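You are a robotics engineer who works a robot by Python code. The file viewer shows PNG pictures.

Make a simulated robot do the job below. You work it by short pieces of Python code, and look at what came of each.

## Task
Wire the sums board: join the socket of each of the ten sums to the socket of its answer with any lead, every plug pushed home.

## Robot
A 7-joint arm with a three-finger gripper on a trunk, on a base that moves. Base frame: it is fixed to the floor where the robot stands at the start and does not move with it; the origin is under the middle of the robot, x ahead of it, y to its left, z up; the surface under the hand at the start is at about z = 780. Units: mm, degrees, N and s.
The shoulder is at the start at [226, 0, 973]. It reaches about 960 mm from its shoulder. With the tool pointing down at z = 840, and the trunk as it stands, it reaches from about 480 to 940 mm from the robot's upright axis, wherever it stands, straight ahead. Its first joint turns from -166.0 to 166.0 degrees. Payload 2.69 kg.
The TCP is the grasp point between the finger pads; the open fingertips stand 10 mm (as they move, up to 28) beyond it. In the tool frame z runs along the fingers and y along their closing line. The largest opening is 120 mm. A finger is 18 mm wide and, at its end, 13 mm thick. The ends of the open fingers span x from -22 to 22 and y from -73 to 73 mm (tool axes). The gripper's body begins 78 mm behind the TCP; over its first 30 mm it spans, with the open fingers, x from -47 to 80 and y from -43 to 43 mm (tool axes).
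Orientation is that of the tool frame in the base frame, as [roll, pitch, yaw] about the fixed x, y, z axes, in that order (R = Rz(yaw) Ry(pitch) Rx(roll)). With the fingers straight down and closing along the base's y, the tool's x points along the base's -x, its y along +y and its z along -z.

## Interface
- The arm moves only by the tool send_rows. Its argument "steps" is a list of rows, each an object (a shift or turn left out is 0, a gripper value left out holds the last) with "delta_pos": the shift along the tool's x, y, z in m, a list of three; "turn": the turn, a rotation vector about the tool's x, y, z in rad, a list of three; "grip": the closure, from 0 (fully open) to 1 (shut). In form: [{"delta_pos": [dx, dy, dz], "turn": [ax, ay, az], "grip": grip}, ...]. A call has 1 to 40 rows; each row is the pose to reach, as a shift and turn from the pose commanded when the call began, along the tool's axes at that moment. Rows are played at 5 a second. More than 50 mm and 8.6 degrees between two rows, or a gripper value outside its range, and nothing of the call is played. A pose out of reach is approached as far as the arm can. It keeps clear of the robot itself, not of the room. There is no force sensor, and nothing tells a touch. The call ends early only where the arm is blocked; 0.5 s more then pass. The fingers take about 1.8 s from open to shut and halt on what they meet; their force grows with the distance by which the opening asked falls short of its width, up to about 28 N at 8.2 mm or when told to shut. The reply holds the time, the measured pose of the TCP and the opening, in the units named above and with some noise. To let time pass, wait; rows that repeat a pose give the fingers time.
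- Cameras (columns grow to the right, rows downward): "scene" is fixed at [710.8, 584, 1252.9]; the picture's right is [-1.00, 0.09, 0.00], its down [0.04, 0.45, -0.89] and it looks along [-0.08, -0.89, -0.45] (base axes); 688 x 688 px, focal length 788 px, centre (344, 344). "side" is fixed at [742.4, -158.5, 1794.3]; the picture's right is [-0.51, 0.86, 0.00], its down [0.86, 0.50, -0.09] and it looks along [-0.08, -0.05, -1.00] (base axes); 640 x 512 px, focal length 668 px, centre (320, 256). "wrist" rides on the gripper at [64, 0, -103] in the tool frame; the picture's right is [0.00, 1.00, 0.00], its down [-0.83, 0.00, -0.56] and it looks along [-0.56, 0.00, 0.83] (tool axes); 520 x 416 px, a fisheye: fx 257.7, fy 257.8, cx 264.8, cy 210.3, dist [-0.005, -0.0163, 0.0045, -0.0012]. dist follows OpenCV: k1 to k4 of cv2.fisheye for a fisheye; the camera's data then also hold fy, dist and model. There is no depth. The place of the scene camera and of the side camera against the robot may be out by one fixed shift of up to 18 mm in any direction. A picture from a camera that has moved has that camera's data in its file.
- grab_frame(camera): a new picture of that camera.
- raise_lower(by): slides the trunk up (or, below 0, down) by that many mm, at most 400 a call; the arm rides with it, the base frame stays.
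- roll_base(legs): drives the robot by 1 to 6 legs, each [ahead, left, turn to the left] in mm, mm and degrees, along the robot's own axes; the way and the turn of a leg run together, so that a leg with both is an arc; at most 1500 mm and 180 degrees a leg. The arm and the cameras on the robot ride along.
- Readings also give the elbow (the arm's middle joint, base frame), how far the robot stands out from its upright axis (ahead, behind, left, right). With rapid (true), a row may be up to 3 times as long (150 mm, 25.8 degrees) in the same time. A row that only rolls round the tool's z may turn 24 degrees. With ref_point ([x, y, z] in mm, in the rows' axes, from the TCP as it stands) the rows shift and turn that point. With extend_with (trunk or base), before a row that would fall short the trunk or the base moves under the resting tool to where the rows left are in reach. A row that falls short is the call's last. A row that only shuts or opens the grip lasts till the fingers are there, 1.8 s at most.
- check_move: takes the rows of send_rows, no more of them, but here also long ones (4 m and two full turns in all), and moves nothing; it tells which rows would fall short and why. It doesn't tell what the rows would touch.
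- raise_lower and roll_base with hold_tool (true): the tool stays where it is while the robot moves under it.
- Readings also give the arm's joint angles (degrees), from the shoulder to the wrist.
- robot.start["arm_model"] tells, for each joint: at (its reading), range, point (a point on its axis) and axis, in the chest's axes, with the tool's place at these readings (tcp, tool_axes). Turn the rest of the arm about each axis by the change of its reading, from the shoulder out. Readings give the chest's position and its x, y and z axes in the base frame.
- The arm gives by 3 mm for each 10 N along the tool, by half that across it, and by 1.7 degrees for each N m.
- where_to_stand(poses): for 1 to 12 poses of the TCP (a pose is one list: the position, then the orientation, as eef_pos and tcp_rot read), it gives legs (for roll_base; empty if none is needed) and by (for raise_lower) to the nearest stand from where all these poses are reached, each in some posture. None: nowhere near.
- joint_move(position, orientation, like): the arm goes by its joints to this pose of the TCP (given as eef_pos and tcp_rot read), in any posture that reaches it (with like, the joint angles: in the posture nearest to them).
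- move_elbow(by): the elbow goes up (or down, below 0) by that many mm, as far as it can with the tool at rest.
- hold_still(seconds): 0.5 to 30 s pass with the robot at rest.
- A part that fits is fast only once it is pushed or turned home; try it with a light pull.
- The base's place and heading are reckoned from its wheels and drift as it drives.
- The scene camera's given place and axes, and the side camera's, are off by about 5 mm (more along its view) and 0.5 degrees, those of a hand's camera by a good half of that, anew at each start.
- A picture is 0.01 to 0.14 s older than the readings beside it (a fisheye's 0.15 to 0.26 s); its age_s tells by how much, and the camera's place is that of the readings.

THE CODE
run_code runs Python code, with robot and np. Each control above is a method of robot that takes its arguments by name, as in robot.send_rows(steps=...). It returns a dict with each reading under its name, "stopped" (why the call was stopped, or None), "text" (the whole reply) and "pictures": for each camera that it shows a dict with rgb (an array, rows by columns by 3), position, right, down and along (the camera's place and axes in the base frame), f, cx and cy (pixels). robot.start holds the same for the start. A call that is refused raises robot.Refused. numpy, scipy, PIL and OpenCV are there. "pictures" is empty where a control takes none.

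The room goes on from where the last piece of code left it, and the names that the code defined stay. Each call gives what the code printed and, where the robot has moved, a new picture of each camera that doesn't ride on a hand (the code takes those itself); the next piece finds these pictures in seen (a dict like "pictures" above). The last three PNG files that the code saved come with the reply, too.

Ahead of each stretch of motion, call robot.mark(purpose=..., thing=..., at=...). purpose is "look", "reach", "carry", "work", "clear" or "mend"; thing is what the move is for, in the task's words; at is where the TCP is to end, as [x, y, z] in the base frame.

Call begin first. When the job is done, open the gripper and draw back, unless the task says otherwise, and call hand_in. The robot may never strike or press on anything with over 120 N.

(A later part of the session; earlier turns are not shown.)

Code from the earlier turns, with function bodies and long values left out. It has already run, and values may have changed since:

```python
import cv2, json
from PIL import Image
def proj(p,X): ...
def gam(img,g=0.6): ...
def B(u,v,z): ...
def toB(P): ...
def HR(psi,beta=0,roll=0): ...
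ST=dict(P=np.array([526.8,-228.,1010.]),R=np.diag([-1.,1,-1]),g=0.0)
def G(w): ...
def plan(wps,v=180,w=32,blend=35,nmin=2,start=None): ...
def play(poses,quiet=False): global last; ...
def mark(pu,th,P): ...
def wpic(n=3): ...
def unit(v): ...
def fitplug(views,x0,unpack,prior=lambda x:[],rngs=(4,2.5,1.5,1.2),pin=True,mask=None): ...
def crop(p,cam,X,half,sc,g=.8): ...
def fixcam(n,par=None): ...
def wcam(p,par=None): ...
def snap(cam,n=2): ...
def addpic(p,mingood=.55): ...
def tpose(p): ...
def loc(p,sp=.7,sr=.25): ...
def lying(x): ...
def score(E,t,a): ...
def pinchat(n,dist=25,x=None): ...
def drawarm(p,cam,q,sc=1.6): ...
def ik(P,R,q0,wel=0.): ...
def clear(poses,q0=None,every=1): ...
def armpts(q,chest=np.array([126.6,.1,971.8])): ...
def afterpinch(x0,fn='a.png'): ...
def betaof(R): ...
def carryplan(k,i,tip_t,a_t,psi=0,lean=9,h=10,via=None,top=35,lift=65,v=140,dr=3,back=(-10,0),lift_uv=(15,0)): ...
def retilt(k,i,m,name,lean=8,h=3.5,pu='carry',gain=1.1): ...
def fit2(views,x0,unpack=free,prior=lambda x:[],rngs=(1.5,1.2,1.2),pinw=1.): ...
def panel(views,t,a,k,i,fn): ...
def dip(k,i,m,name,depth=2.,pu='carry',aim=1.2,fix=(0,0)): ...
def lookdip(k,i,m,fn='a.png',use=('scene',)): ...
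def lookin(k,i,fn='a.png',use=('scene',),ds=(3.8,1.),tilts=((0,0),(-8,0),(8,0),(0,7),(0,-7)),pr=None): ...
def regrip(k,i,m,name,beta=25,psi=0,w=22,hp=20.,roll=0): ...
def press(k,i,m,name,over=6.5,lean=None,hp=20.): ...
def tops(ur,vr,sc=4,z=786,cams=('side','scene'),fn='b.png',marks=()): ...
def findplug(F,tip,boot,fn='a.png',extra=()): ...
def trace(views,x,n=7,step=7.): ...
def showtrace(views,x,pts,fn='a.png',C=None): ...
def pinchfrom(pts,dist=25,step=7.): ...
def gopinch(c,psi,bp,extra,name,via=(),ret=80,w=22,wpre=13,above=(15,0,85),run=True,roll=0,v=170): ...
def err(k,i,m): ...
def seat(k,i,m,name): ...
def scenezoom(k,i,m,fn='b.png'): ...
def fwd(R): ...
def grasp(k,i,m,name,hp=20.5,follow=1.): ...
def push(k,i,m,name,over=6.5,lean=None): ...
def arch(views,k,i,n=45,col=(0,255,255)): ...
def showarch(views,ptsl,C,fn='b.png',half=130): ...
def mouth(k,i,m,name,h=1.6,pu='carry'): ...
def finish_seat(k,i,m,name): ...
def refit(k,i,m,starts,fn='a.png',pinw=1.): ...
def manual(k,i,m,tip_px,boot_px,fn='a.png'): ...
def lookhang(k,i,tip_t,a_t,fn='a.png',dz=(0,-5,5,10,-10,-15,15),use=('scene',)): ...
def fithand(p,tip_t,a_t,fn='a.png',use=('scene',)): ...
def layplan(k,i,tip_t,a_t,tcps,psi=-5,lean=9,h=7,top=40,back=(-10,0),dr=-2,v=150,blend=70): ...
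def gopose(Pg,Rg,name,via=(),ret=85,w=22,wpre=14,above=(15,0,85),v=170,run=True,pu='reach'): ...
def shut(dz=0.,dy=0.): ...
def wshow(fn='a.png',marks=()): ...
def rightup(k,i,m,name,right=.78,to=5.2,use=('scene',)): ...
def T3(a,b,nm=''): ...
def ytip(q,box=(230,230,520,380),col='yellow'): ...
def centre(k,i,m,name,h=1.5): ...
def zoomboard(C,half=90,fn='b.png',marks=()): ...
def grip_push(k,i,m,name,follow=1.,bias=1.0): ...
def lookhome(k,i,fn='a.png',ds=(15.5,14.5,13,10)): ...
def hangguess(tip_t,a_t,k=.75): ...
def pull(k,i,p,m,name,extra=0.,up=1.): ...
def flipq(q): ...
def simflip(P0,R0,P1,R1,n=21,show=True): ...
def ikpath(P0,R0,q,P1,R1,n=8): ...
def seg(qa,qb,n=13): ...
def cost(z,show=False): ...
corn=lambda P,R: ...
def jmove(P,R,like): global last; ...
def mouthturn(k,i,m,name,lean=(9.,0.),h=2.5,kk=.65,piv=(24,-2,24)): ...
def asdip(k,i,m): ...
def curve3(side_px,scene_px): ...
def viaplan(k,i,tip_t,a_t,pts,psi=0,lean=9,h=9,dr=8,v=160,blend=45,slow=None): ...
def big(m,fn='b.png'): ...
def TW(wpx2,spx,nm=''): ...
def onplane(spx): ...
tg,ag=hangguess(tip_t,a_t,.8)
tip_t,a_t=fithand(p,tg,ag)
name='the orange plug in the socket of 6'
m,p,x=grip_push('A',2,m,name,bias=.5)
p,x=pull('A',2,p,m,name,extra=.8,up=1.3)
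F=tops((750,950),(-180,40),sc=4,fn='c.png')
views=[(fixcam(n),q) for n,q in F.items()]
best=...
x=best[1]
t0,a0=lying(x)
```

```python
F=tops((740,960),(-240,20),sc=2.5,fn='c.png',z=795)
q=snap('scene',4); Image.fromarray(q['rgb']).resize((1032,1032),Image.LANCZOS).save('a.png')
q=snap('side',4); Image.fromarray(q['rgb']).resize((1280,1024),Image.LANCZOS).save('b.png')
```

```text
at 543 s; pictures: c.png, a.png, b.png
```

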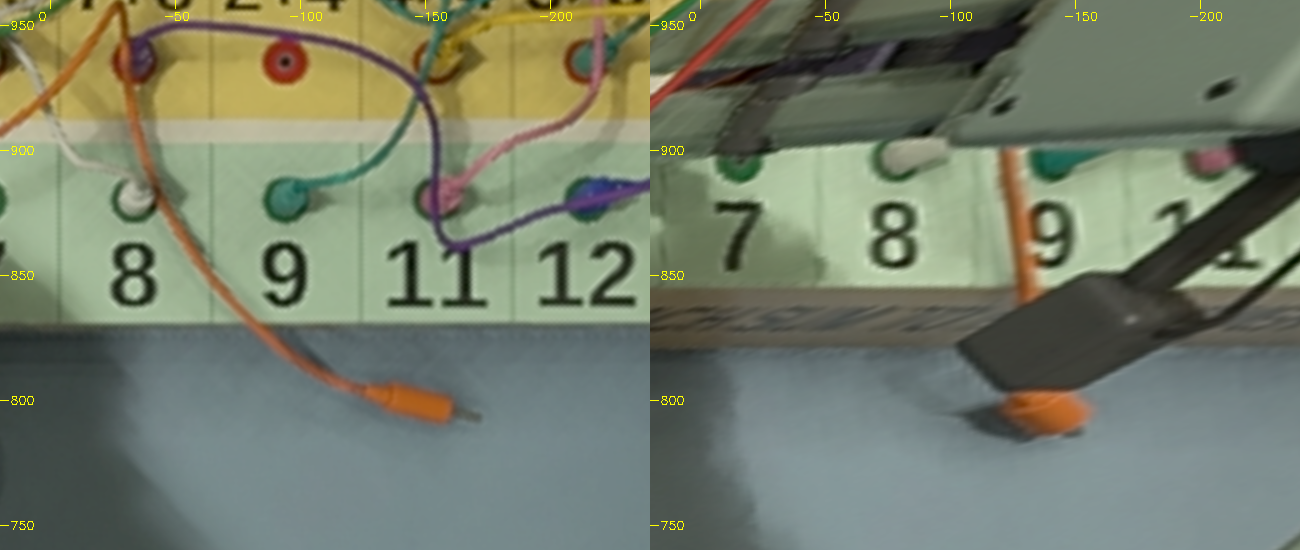

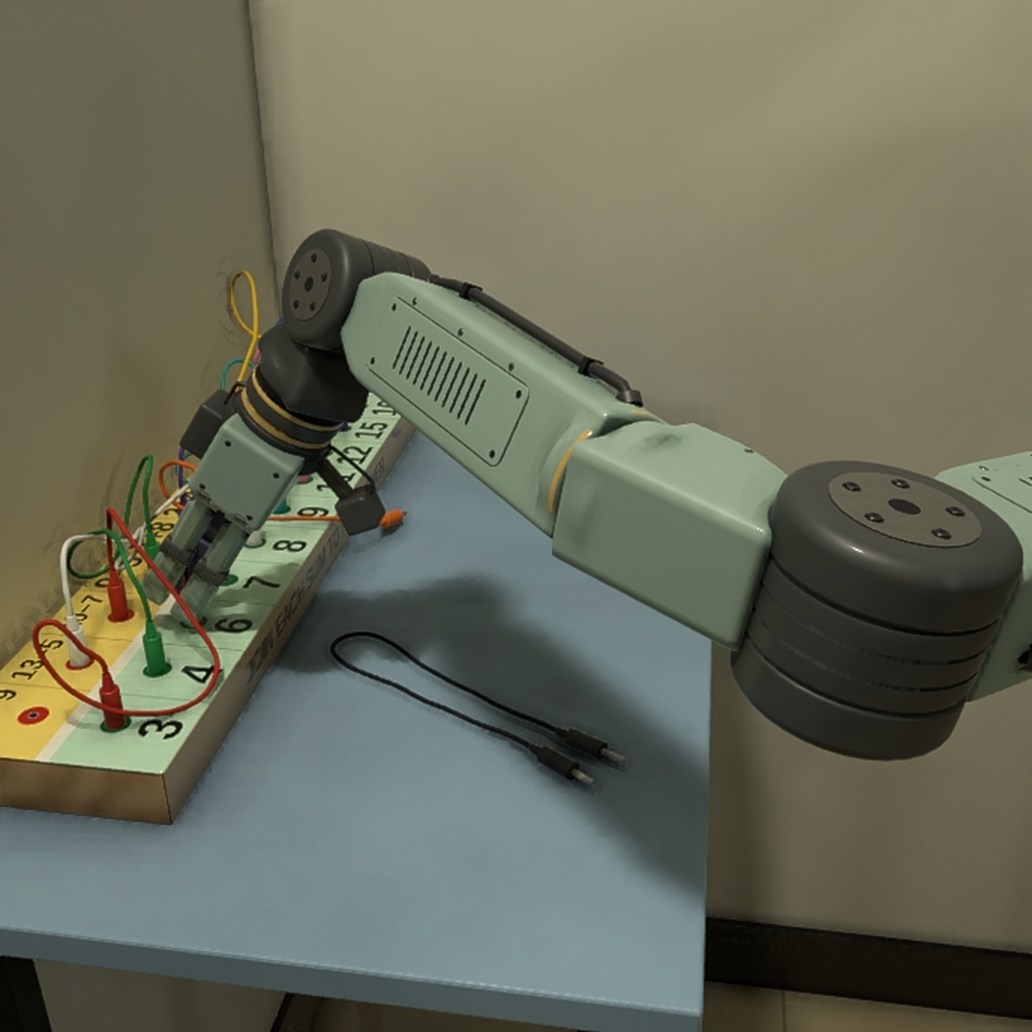

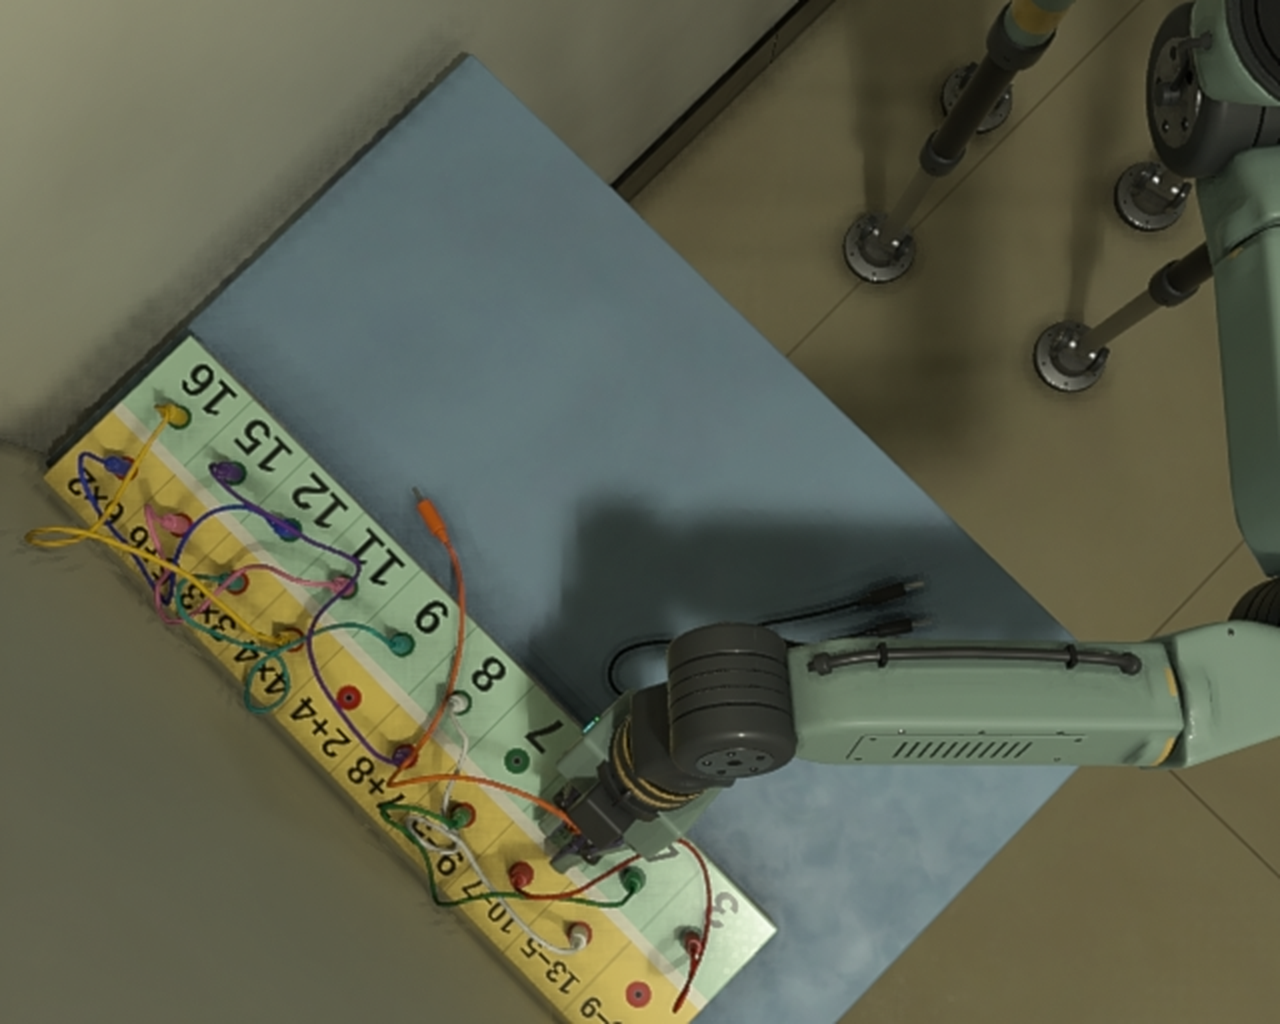

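```python
c=np.array([807.3,-109.5,803.]); psi=71
Rg=HR(psi,5,0); Pg=B(*c)-Rg@[0,-3,17.5]
Ph=Pg+B(-2,0,38)
print(toB(Pg),toB(Pg+Rg@[-9,-20,24.2]),toB(Pg+Rg@[9,-20,24.2]))
ok=gopose(Ph,Rg,'second orange plug',via=[(790,0,935)],ret=95,wpre=15,above=(-3,12,45),run=True)
p=wpic(3); addpic(p); loc(p,2.5,.4)
F=tops((760,900),(-200,-30),sc=3.5,fn='c.png',z=797)
im=cv2.resize(gam(p['rgb'],.7),None,fx=2,fy=2,interpolation=cv2.INTER_CUBIC); Image.fromarray(im).save('a.png')
im,box=crop(F['scene'],fixcam('scene'),B(810,-110,825),75,6,.7); Image.fromarray(im).save('b.png')
```

```text
[ 803.97 -109.97  820.43] [ 826.48 -106.01  797.11] [ 820.64 -122.96  795.54]
21 every row is in reach
clearance {'side': (199, 'hand'), 'back': (76, 'hand'), 'table': (46, 'hand')} q end [  -5.  101.   85.   74.  -95. -100. -126.] ik err 0.0
t 547.9 n 21 cmdB [ 801.97 -109.97  858.43] errB [ 0.72 -0.41 -0.33] rot [ 0.09 -0.03 -0.2 ] w 15.5 q [  -5.  102.   85.   74.  -96. -101. -125.] chest z 963.9
loc 6 [ 0.16 -0.66  1.87  0.03  0.1  -0.01] 0.07
at 548 s; pictures: scene, side, c.png, a.png, b.png
```

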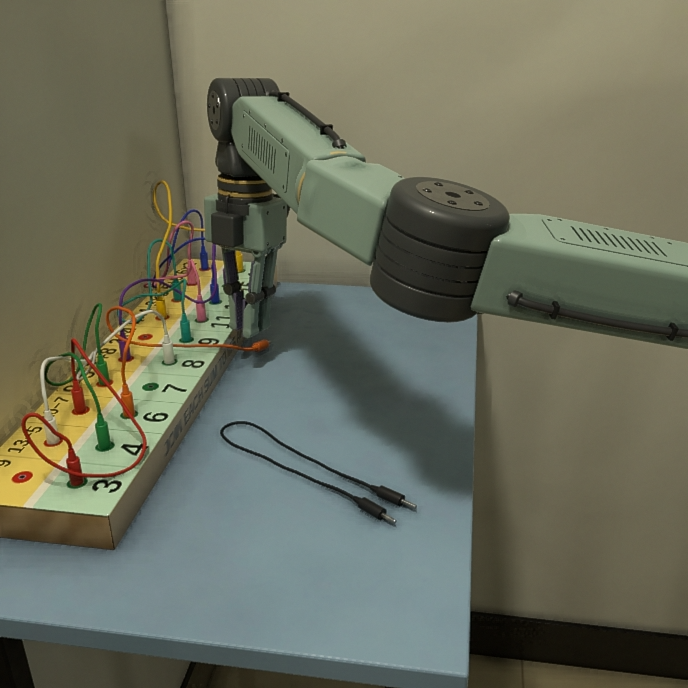

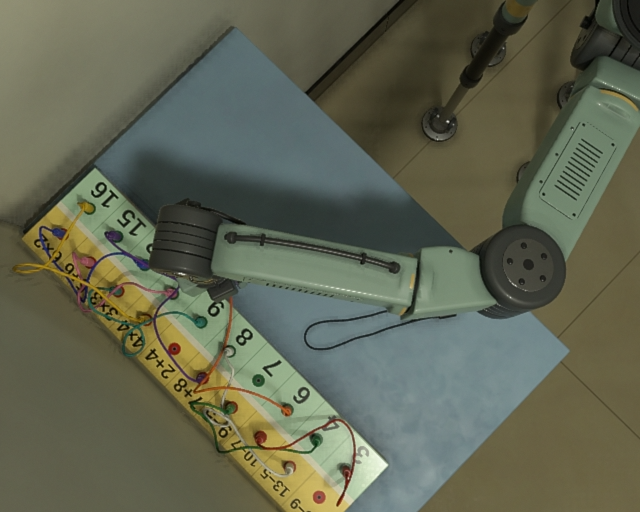

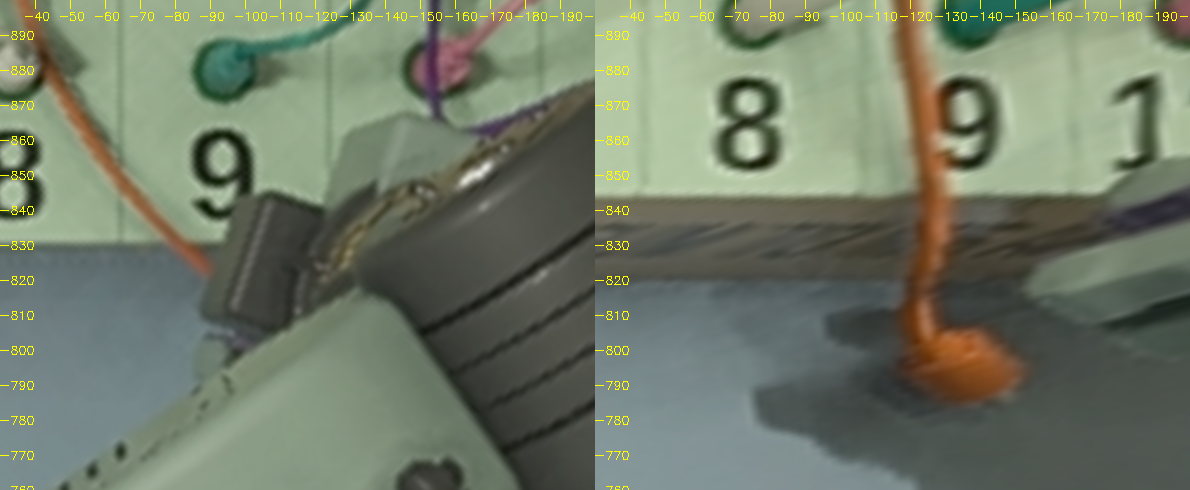

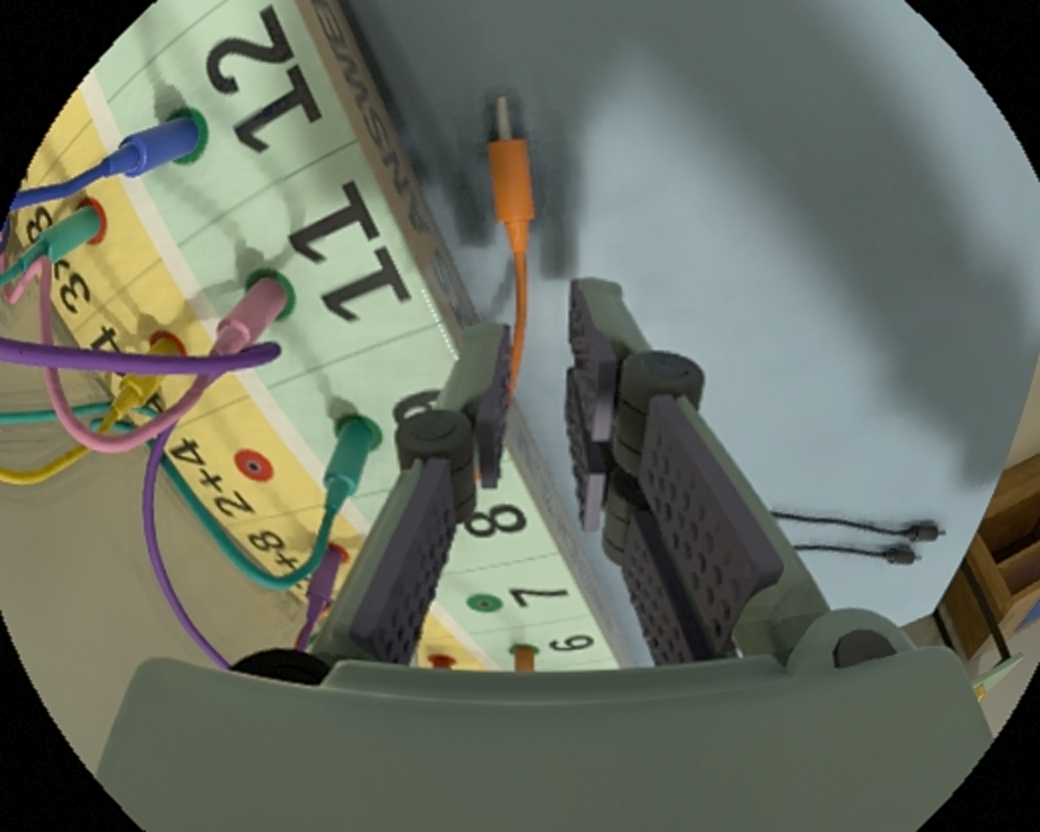

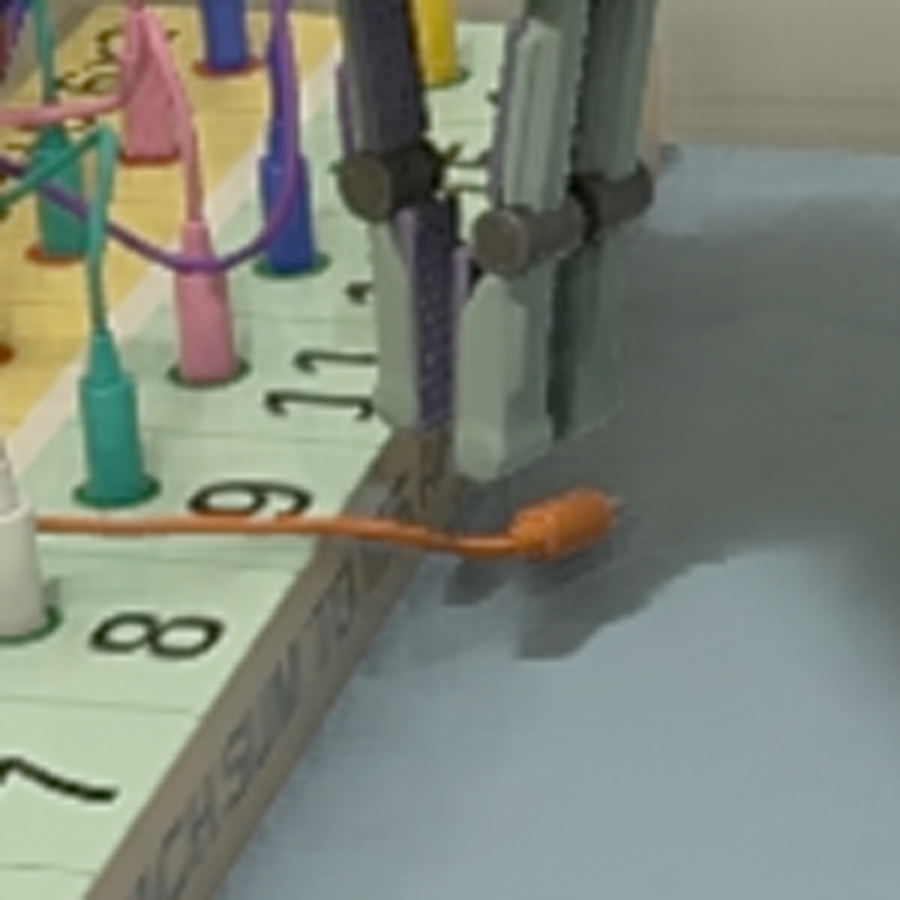

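```python
views=[(wcam(p),p),(fixcam('scene'),F['scene'])]
x,E,er=fitplug(views,[794.5,-174.1,782.9,80.4,15.2],lying,rngs=(2.5,1.5,1.2)); print(x,er,score(E,*lying(x)))
pts=trace(views,x,7); showtrace(views,x,pts)
# board's top front edge in the wrist picture
cw=wcam(p); im=cv2.resize(gam(p['rgb'],.7),None,fx=3,fy=3,interpolation=cv2.INTER_CUBIC)
for v_ in range(-200,-40,6):
    z=(proj(cw,B(828,v_,820.6))[0]+.5)*3-.5; cv2.circle(im,(int(round(z[0])),int(round(z[1]))),2,(255,0,0),-1)
Pm,Rm=tpose(p)
for X in ([9,-20.5,24.2],[9,-7.5,24.2],[22,7.5,24.2],[22,20.5,24.2]):
    z=(proj(cw,Pm+Rm@X)[0]+.5)*3-.5; cv2.circle(im,(int(round(z[0])),int(round(z[1]))),2,(0,255,255),-1)
Image.fromarray(im[100:900,400:1100]).save('b.png'); print(toB(Pm-ST['P']))
```

```text
[ 793.29 -174.16  781.96   78.57   17.6 ] 0.17737359015055829 [32.8, 27.8]
[[802.9, -126.5, 16.3], [804.9, -120.0, 18.0], [806.9, -113.8, 20.5], [809.1, -107.9, 23.5], [811.6, -102.3, 26.9], [814.6, -97.1, 30.6], [817.3, -91.8, 34.2], [820.2, -86.2, 37.3]]
[ 0.19 -1.35  1.68]
at 548 s; pictures: a.png, b.png
```

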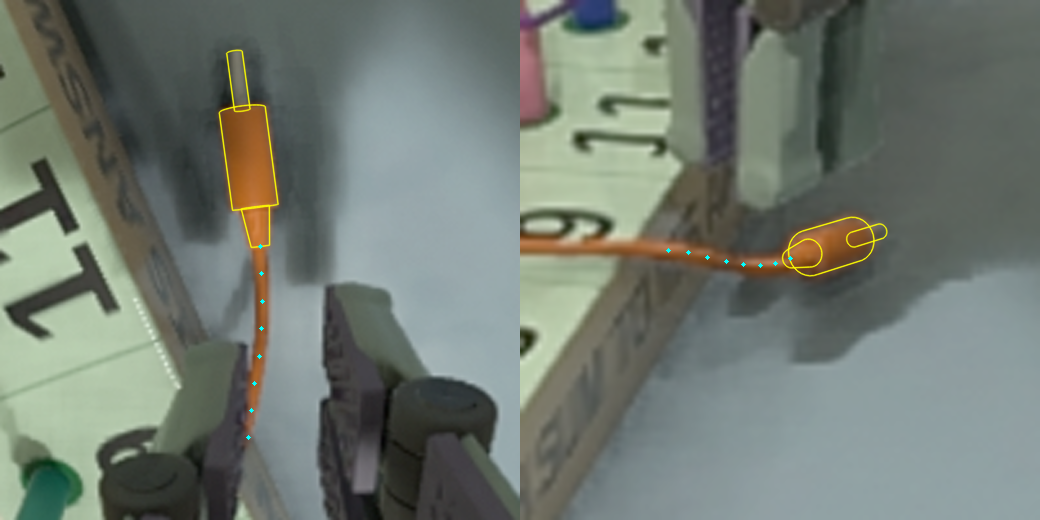

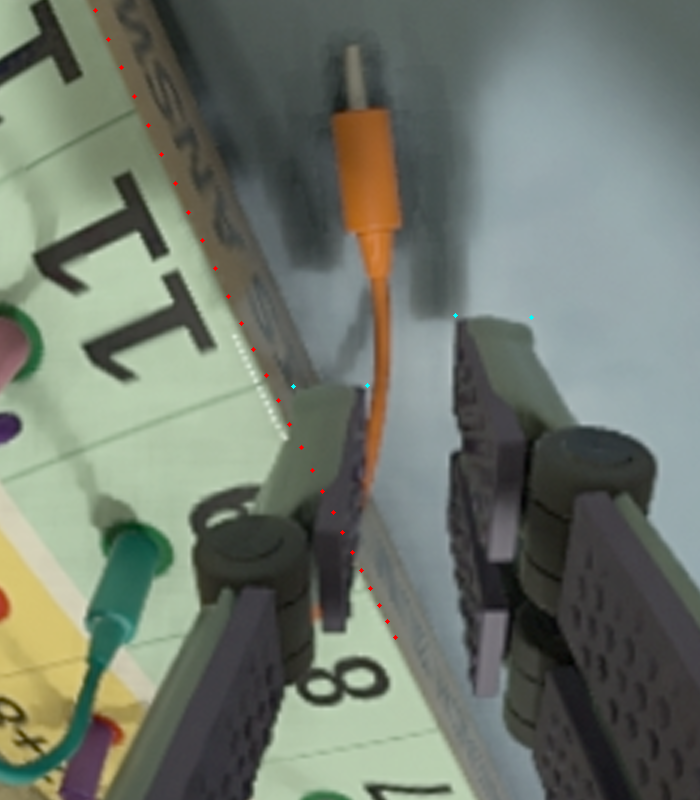

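```python
off=Pm-ST['P']
def at(s_): 
    ss=np.arange(len(pts))*7.; return np.array([np.interp(s_,ss,pts[:,k]) for k in range(3)])
Rg=HR(71,7,0)
P2=at(16.5)-Rg@[0,-3.2,17]-off
P1=at(14)-Rg@[0,-4.2,17]-off; P1[2]=837
for P in (P1,P2): print(toB(P+off),toB(P+off+Rg@[-9,-20.5,24.2]))
ps=plan([(P1,Rg,G(15)),(P2,Rg,G(15))],v=70,blend=8)
mark('reach','second orange plug',P2); play(ps)
p=wshow(marks=pts); addpic(p); loc(p,2.5,.4); Pm,Rm=tpose(p); print(((pts-Pm)@Rm).round(1))
q=snap('scene',3); im,box=crop(q,fixcam('scene'),B(810,-110,815),60,7,.7); Image.fromarray(im).save('b.png')
```

```text
[ 802.25 -114.37  838.68] [ 825.5  -109.81  815.76]
[ 803.98 -112.59  819.56] [ 827.23 -108.03  796.64]
t 549.6 n 6 cmdB [ 803.79 -111.25  817.88] errB [0.12 0.57 0.42] rot [-0.12  0.25 -0.18] w 15.5 q [  -5.   99.   88.   75.  -92.  -99. -126.] chest z 963.9
loc 5 [-0.21 -0.86  2.42  0.03  0.19 -0.05] 0.05
[[ 16.9  -3.8  21.6]
 [ 10.   -3.6  20.7]
 [  3.2  -3.4  19. ]
 [ -3.4  -3.6  16.7]
 [ -9.9  -4.   14.1]
 [-16.1  -5.2  11.1]
 [-22.4  -6.    8.2]
 [-29.   -6.9   5.9]]
at 550 s; pictures: scene, side, a.png, b.png
```

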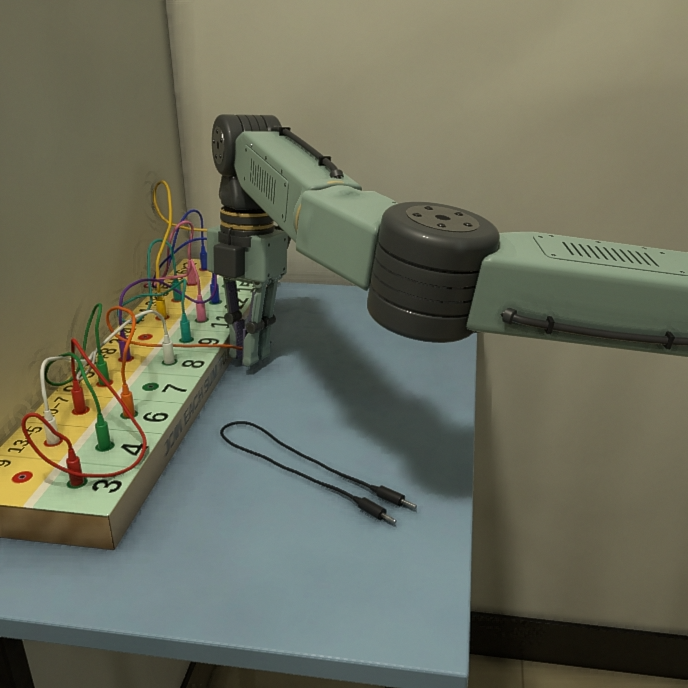

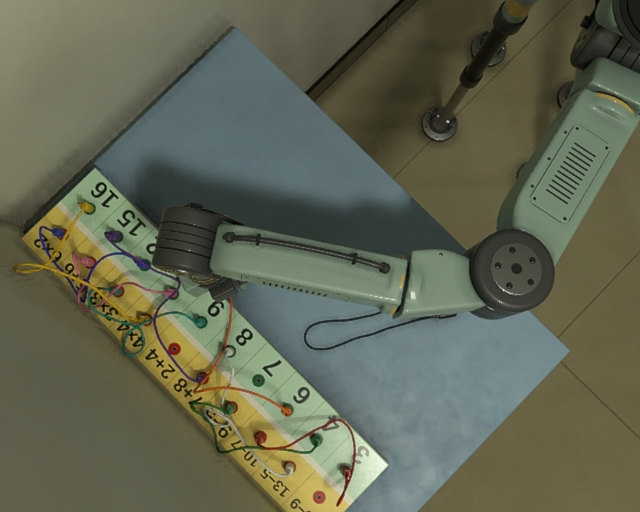

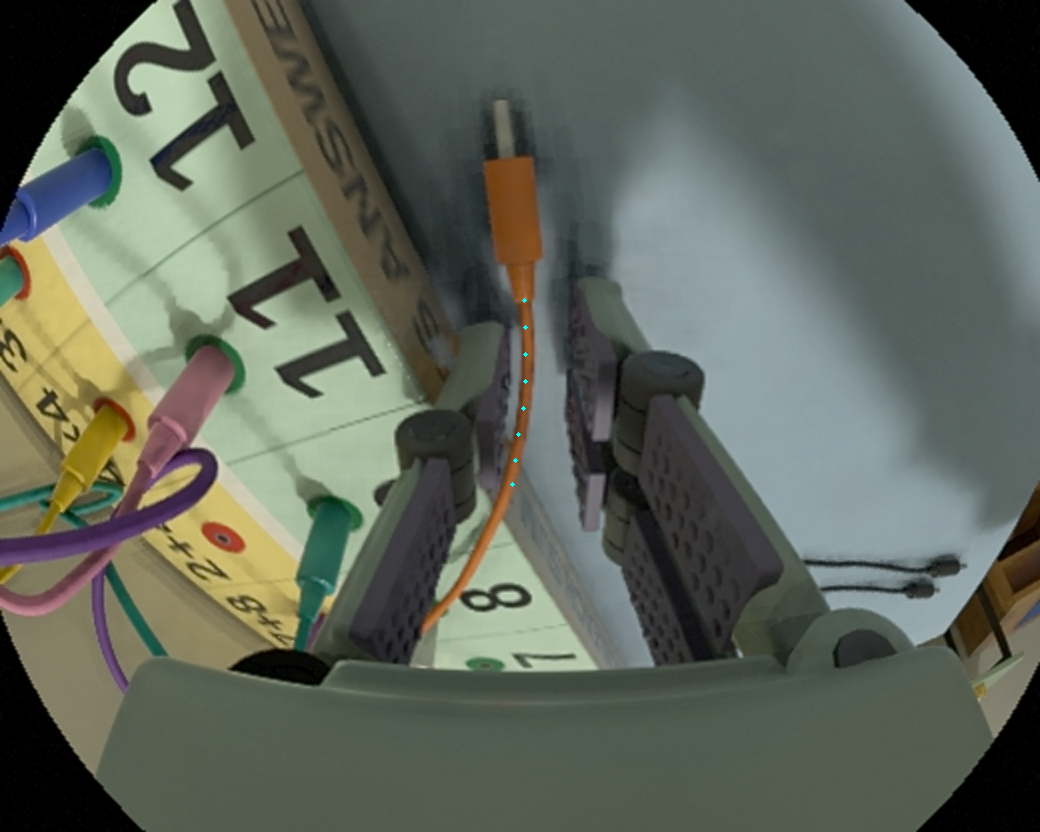

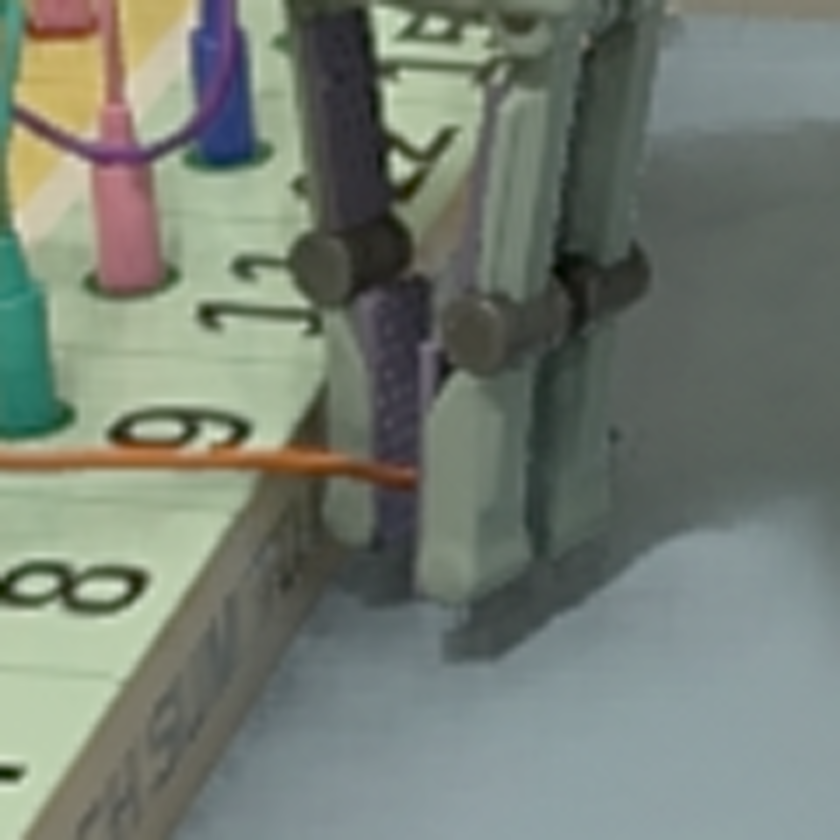

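```python
P=ST['P']; R=ST['R']
mark('reach','second orange plug',P+R@[-6,0,-1])
play([(P+R@[-1,0,0],R,G(10)),(P+R@[-5,0,-1],R,G(6)),(P+R@[-6,0,-1],R,1.),(P+R@[-6,0,-1],R,1.)])
p=wpic(2); Pm,Rm=tpose(p); t0,a0=lying(x); tip_t,a_t=fithand(p,(t0-Pm)@Rm,a0@Rm); tg,ag=hangguess(tip_t,a_t,.8); print(tip_t,a_t,tg,ag)
zoomboard(B(900,-40,850),110,'b.png')
```

```text
t 551.3 n 4 cmdB [ 805.69 -105.73  819.6 ] errB [0.65 0.02 1.7 ] rot [-0.12  0.25 -0.18] w 1.8 q [  -5.   99.   88.   75.  -93.  -98. -126.] chest z 965.5
Traceback (most recent call last):
  File "code271", line 4, in <module>
    p=wpic(2); Pm,Rm=tpose(p); t0,a0=lying(x); tip_t,a_t=fithand(p,(t0-Pm)@Rm,a0@Rm); tg,ag=hangguess(tip_t,a_t,.8); print(tip_t,a_t,tg,ag)
                     ~~~~~^^^
  File "code19", line 16, in tpose
    P,R=p['tp']; e=PAR.get('e%d'%p.get('id',-1),np.zeros(6)); return P+e[:3],rv(e[3:])@R
        ~^^^^^^
KeyError: 'tp'
at 551 s; pictures: scene, side
```

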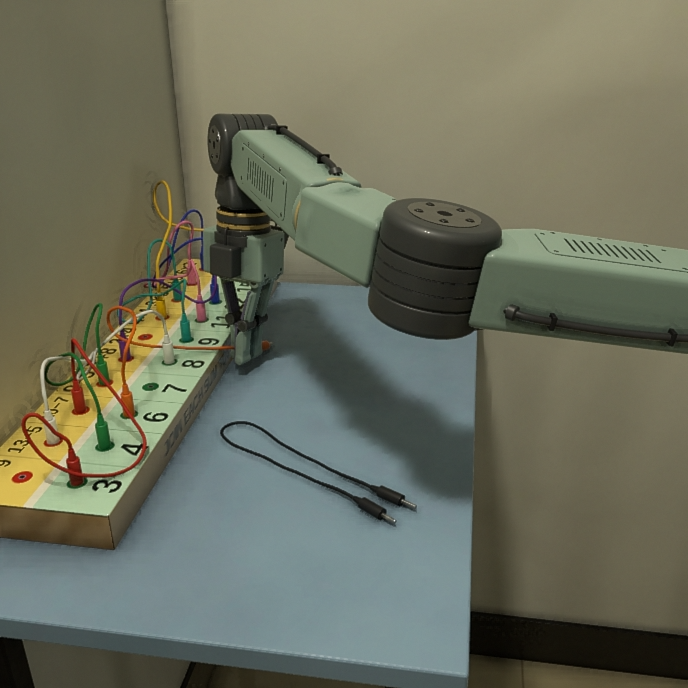

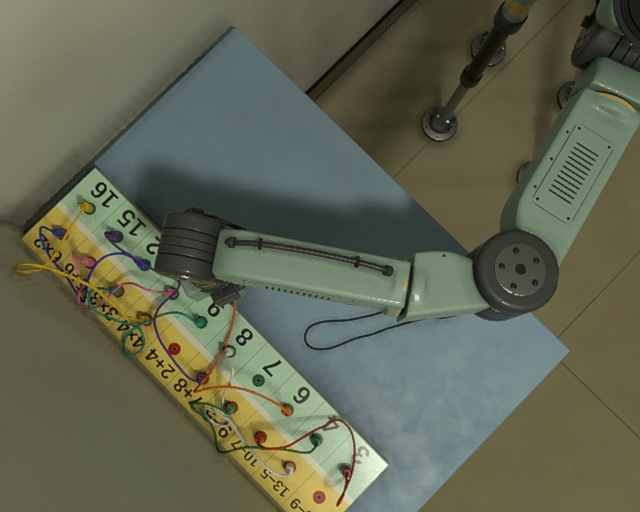

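```python
p=wpic(2); addpic(p); loc(p,2.5,.4); Pm,Rm=tpose(p); t0,a0=lying(x); tip_t,a_t=fithand(p,(t0-Pm)@Rm,a0@Rm); tg,ag=hangguess(tip_t,a_t,.8); print(tip_t,a_t,tg,ag)
zoomboard(B(900,-20,850),110,'b.png')
```

```text
loc 6 [ 0.5  -0.04  1.77  0.    0.22 -0.04] 0.06
wrist [70.88 -5.63 28.92  0.08 -0.22] 34.7
stereo [71.19 -5.66 30.48  0.08 -0.11] [39.4, 20.8]
[71.19 -5.66 30.48] [-0.99  0.08 -0.11] [71.19 -8.77 30.48] [-0.99  0.13 -0.11]
at 551 s; pictures: a.png, b.png
```

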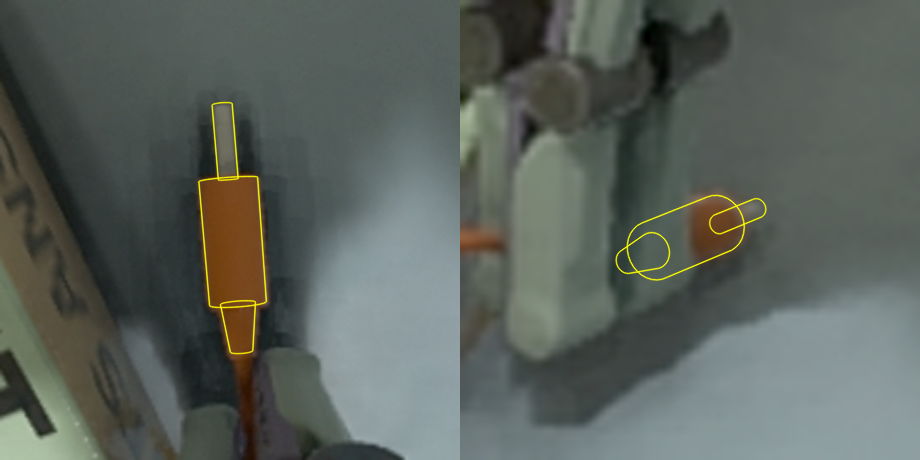

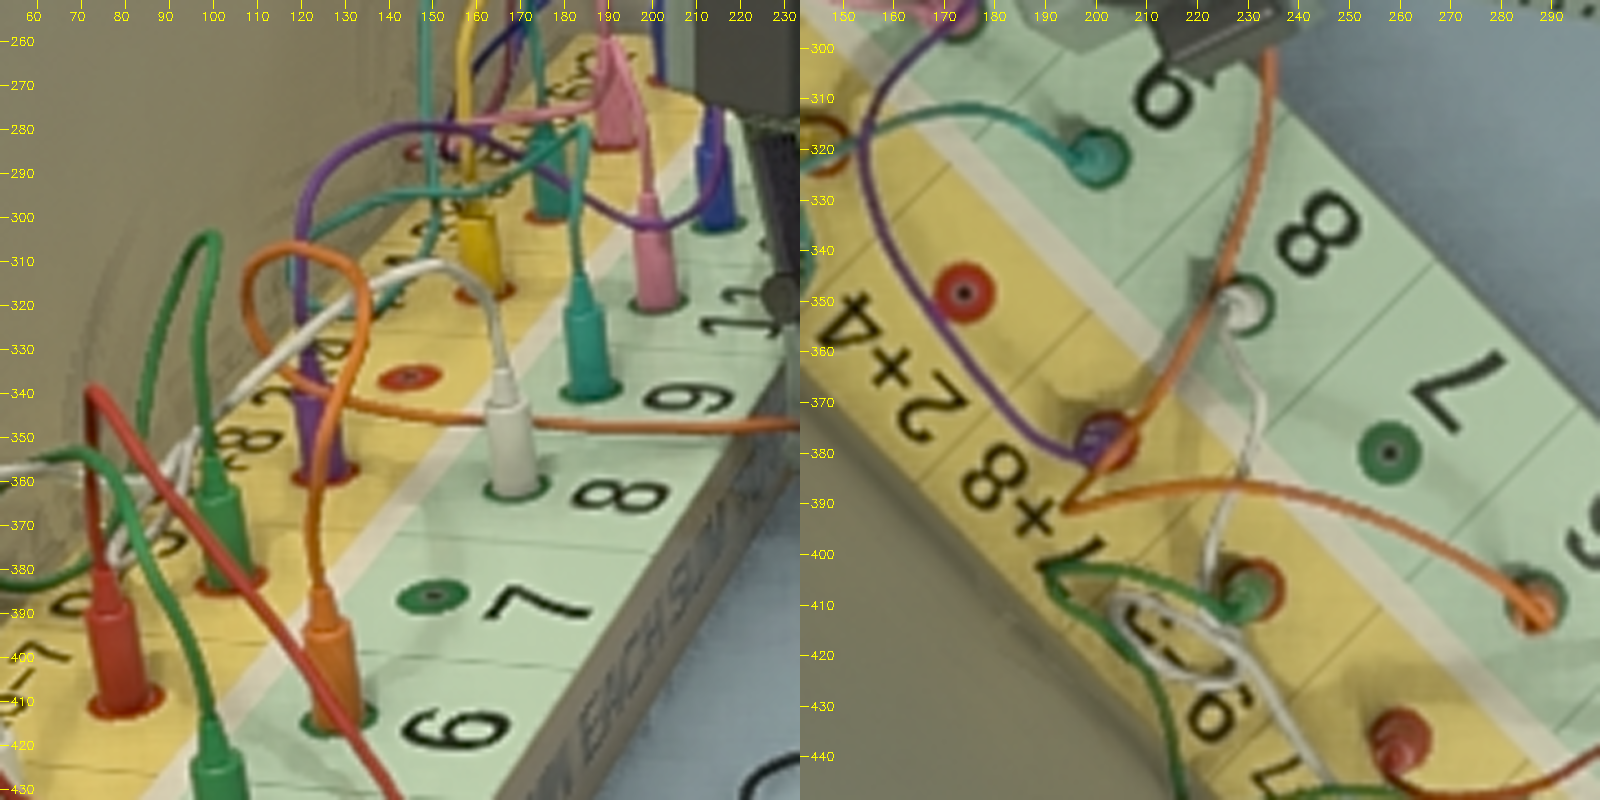

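```python
k,i,name='S',5,'second orange plug'
tg=np.array([71.,-8.8,32.]); ag=unit([-.98,.13,-.16])
ps,tip2,a2=carryplan(k,i,tg,ag,-20,top=90,lean=10,h=11,dr=7,via=[(835,-140,935),(915,-110,1025)],lift=70,lift_uv=(-5,0),back=(2,0),v=160)
for P,R,g in ps[::2]: print(toB(P).round(),toB(P+R@tip2).round(),round(betaof(R)))
```

```text
beta 64 rows 24 every row is in reach
clearance {'side': (193, 'hand'), 'back': (12, 'hand'), 'table': (22, 'hand')} q end [-27.  98.  90. 101. -43. -47. -57.] ik err 0.0
[ 806. -106.  821.] [ 793. -169.  774.] 7
[ 806. -108.  855.] [ 791. -169.  806.] 10
[ 815. -109.  912.] [ 796. -164.  858.] 16
[ 838. -104.  958.] [ 816. -152.  897.] 23
[ 860. -100. 1001.] [ 838. -140.  935.] 31
[ 887.  -98. 1040.] [ 866. -129.  969.] 38
[ 913.  -95. 1077.] [ 895. -118. 1002.] 45
[ 929.  -93. 1084.] [ 916. -108. 1007.] 51
[ 930.  -93. 1046.] [ 924. -100.  966.] 57
[ 929.  -91. 1001.] [930. -93. 921.] 62
[927. -91. 945.] [931. -91. 865.] 64
[926. -91. 913.] [931. -91. 833.] 64
at 551 s; pictures: scene, side
```

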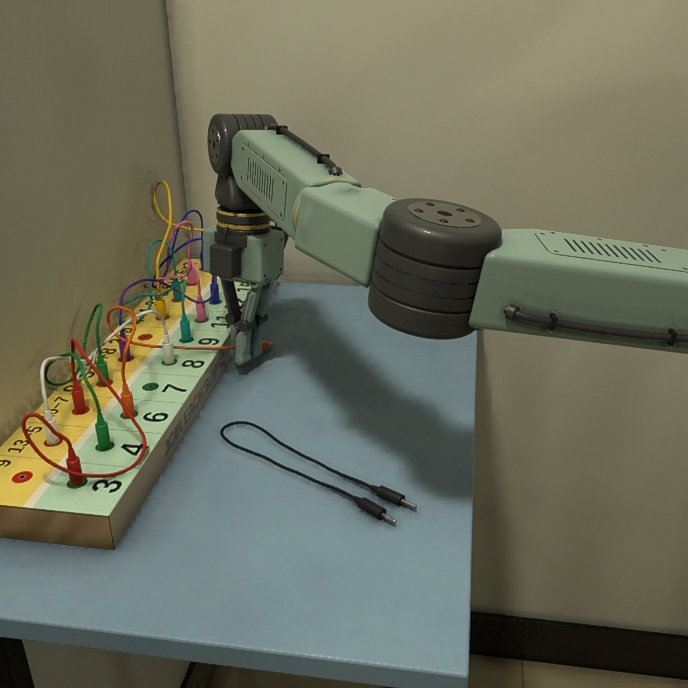

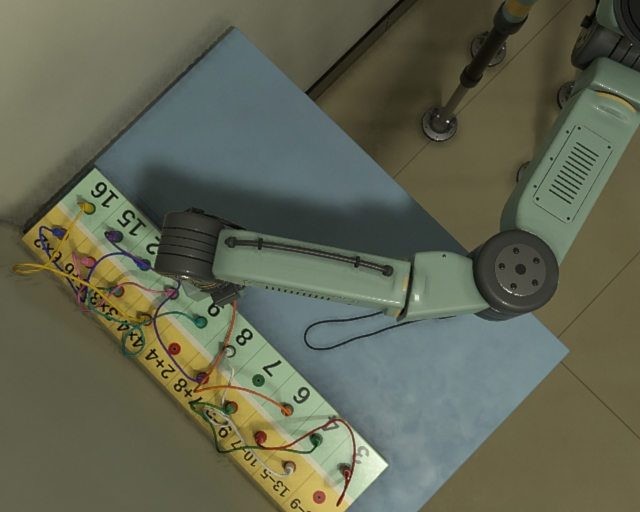

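```python
ps,tip2,a2=carryplan(k,i,tg,ag,-20,top=85,lean=10,h=11,dr=7,via=[(830,-140,935),(900,-108,1020)],lift=70,lift_uv=(-5,0),back=(-7,0),v=160)
mark('carry',name,ps[-1][0]); play(ps); m=lookhang(k,i,tip2,a2)
zoomboard(B(900,-30,880),130,'b.png')
```

```text
beta 64 rows 24 every row is in reach
clearance {'side': (193, 'hand'), 'back': (15, 'hand'), 'table': (22, 'hand')} q end [-27.  98.  90. 101. -43. -46. -57.] ik err 0.0
t 556.4 n 24 cmdB [926.22 -90.63 911.46] errB [ 0.86  2.5  -0.66] rot [ 0.03 -0.23  0.06] w 1.8 q [-26.  90.  83. 100. -42. -52. -48.] chest z 963.7
loc 2 [ 0.43  1.44  0.82  0.02  0.   -0.02] 0.01
wrist only [ 0.3   1.48 12.2 ] [ 7.67 -2.59] 38.2
stereo     [ 2.55  0.64 11.03] [ 4.32 -1.37] [32.6, 32.4] [ 0.06  0.64 -0.01 -0.06 -0.81  0.11]
rigid      [ 0.13  2.31 11.22] [ 9.29 -3.46]
in tool [68.18 -9.47 41.49] [-0.92  0.13 -0.37] hand-cmd [-0.04  2.29  0.21]
at 556 s; pictures: scene, side, a.png, b.png
```

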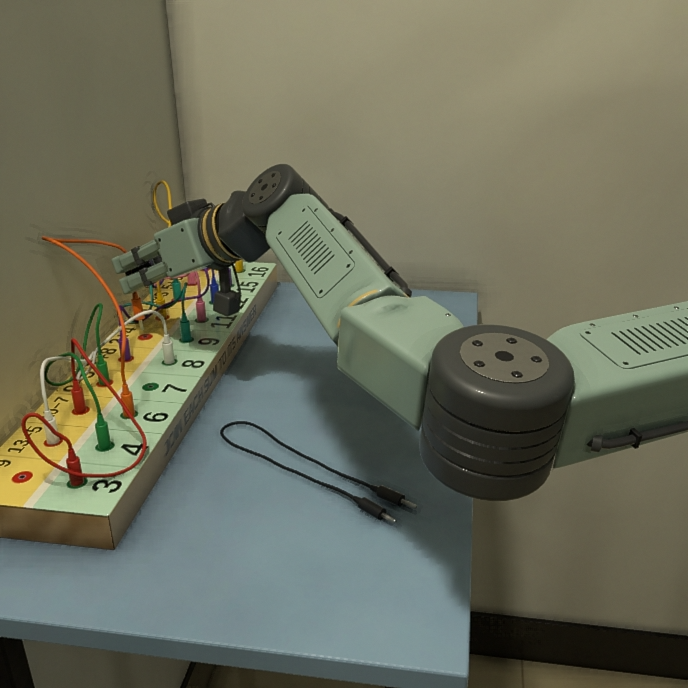

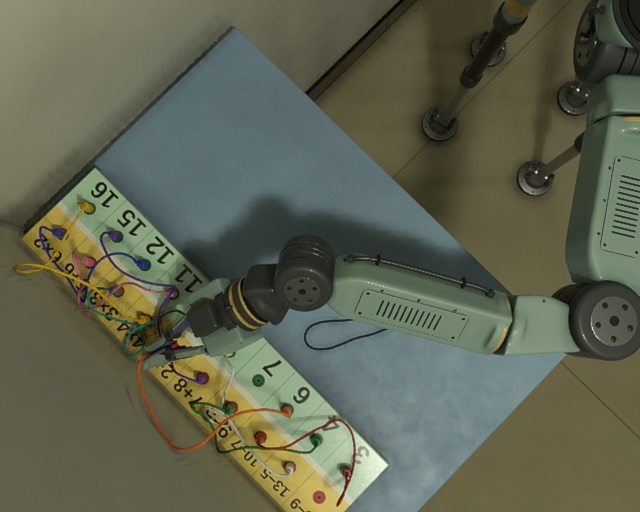

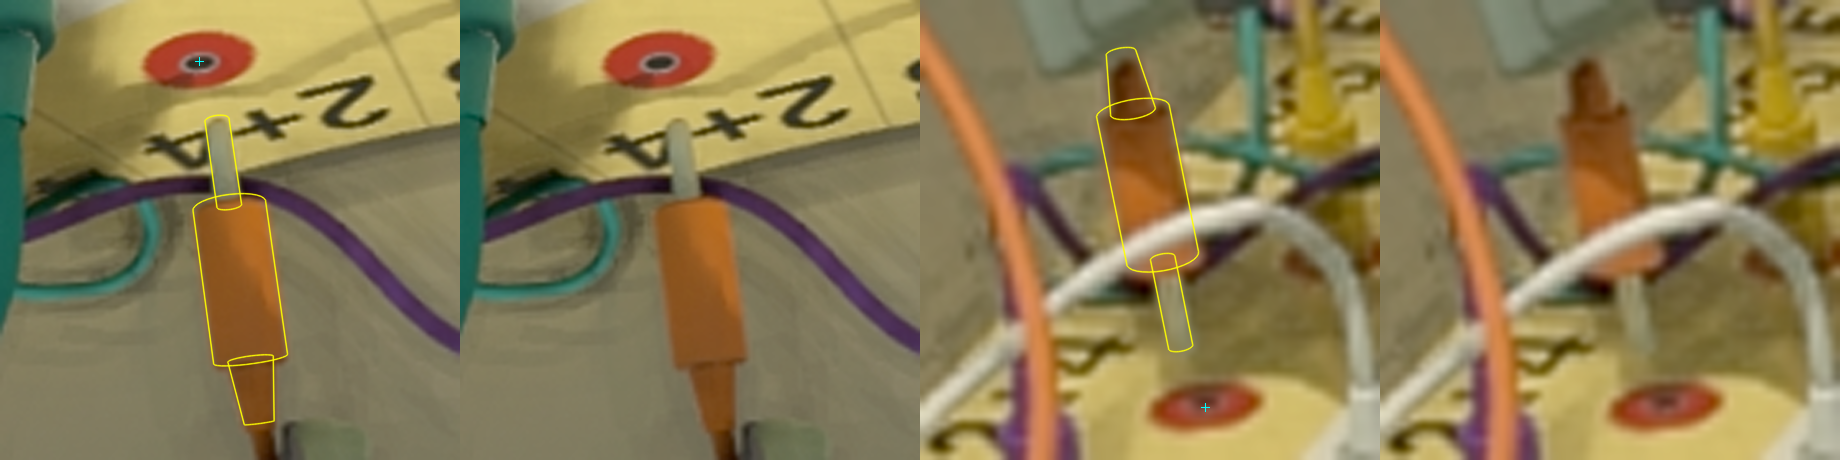

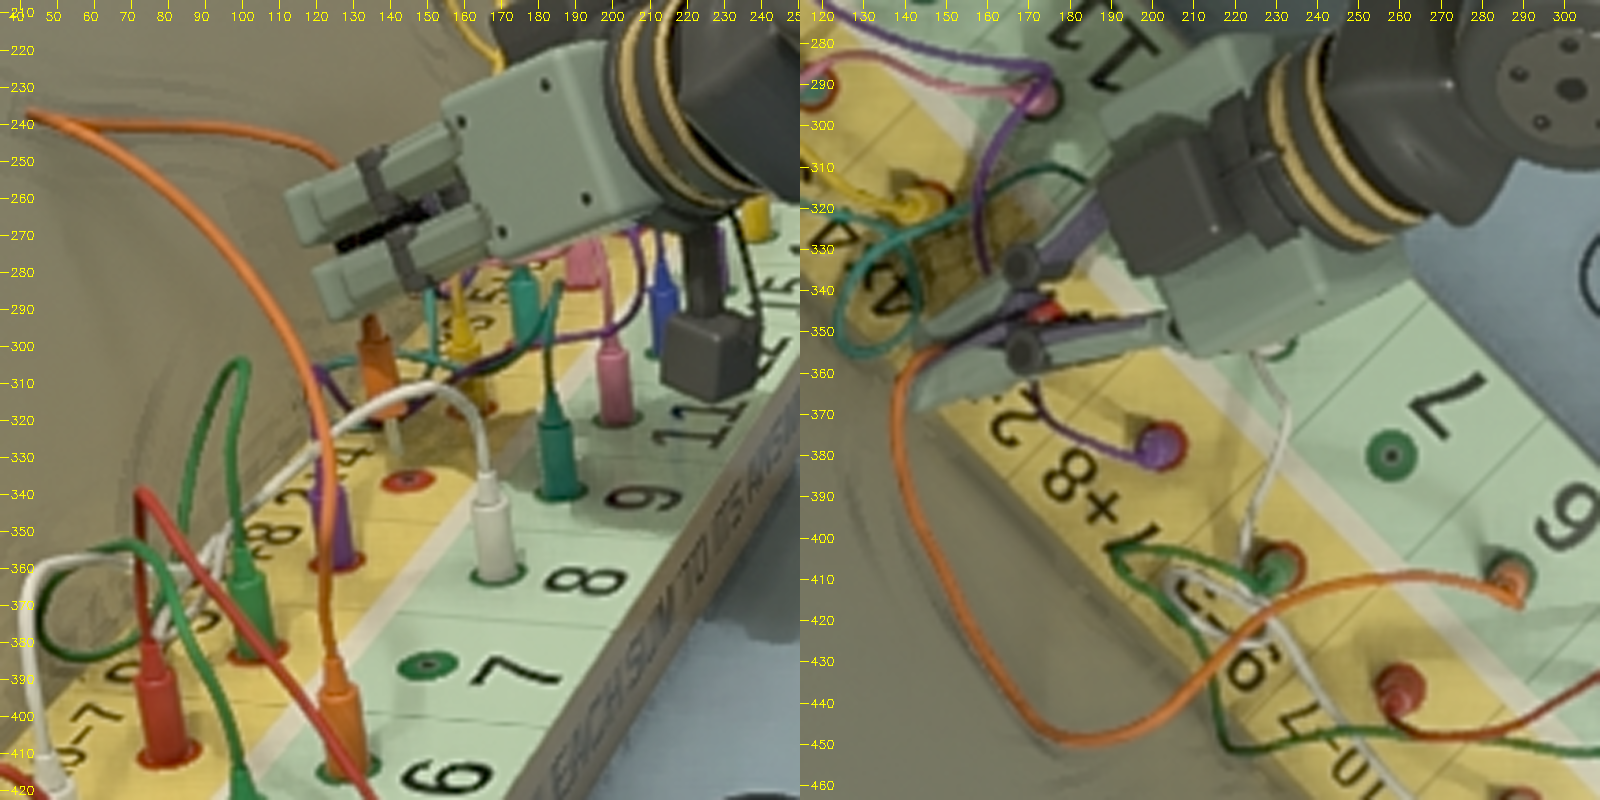

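```python
pw=m['p']; cw=wcam(pw); qs=snap('scene',8); cS=fixcam('scene')
C=m['t']+15*m['a']
i1,b1=crop(pw,cw,C,70,6,.7); i2,b2=crop(qs,cS,C,30,14,.7)
Image.fromarray(np.hstack([i1,i2])).save('a.png'); print(b1,b2)
Image.fromarray(cv2.resize(gam(pw['rgb'],.7),None,fx=2,fy=2,interpolation=cv2.INTER_CUBIC)).save('b.png')
```

```text
[185   3 325 143] [109 288 169 348]
at 556 s; pictures: a.png, b.png
```

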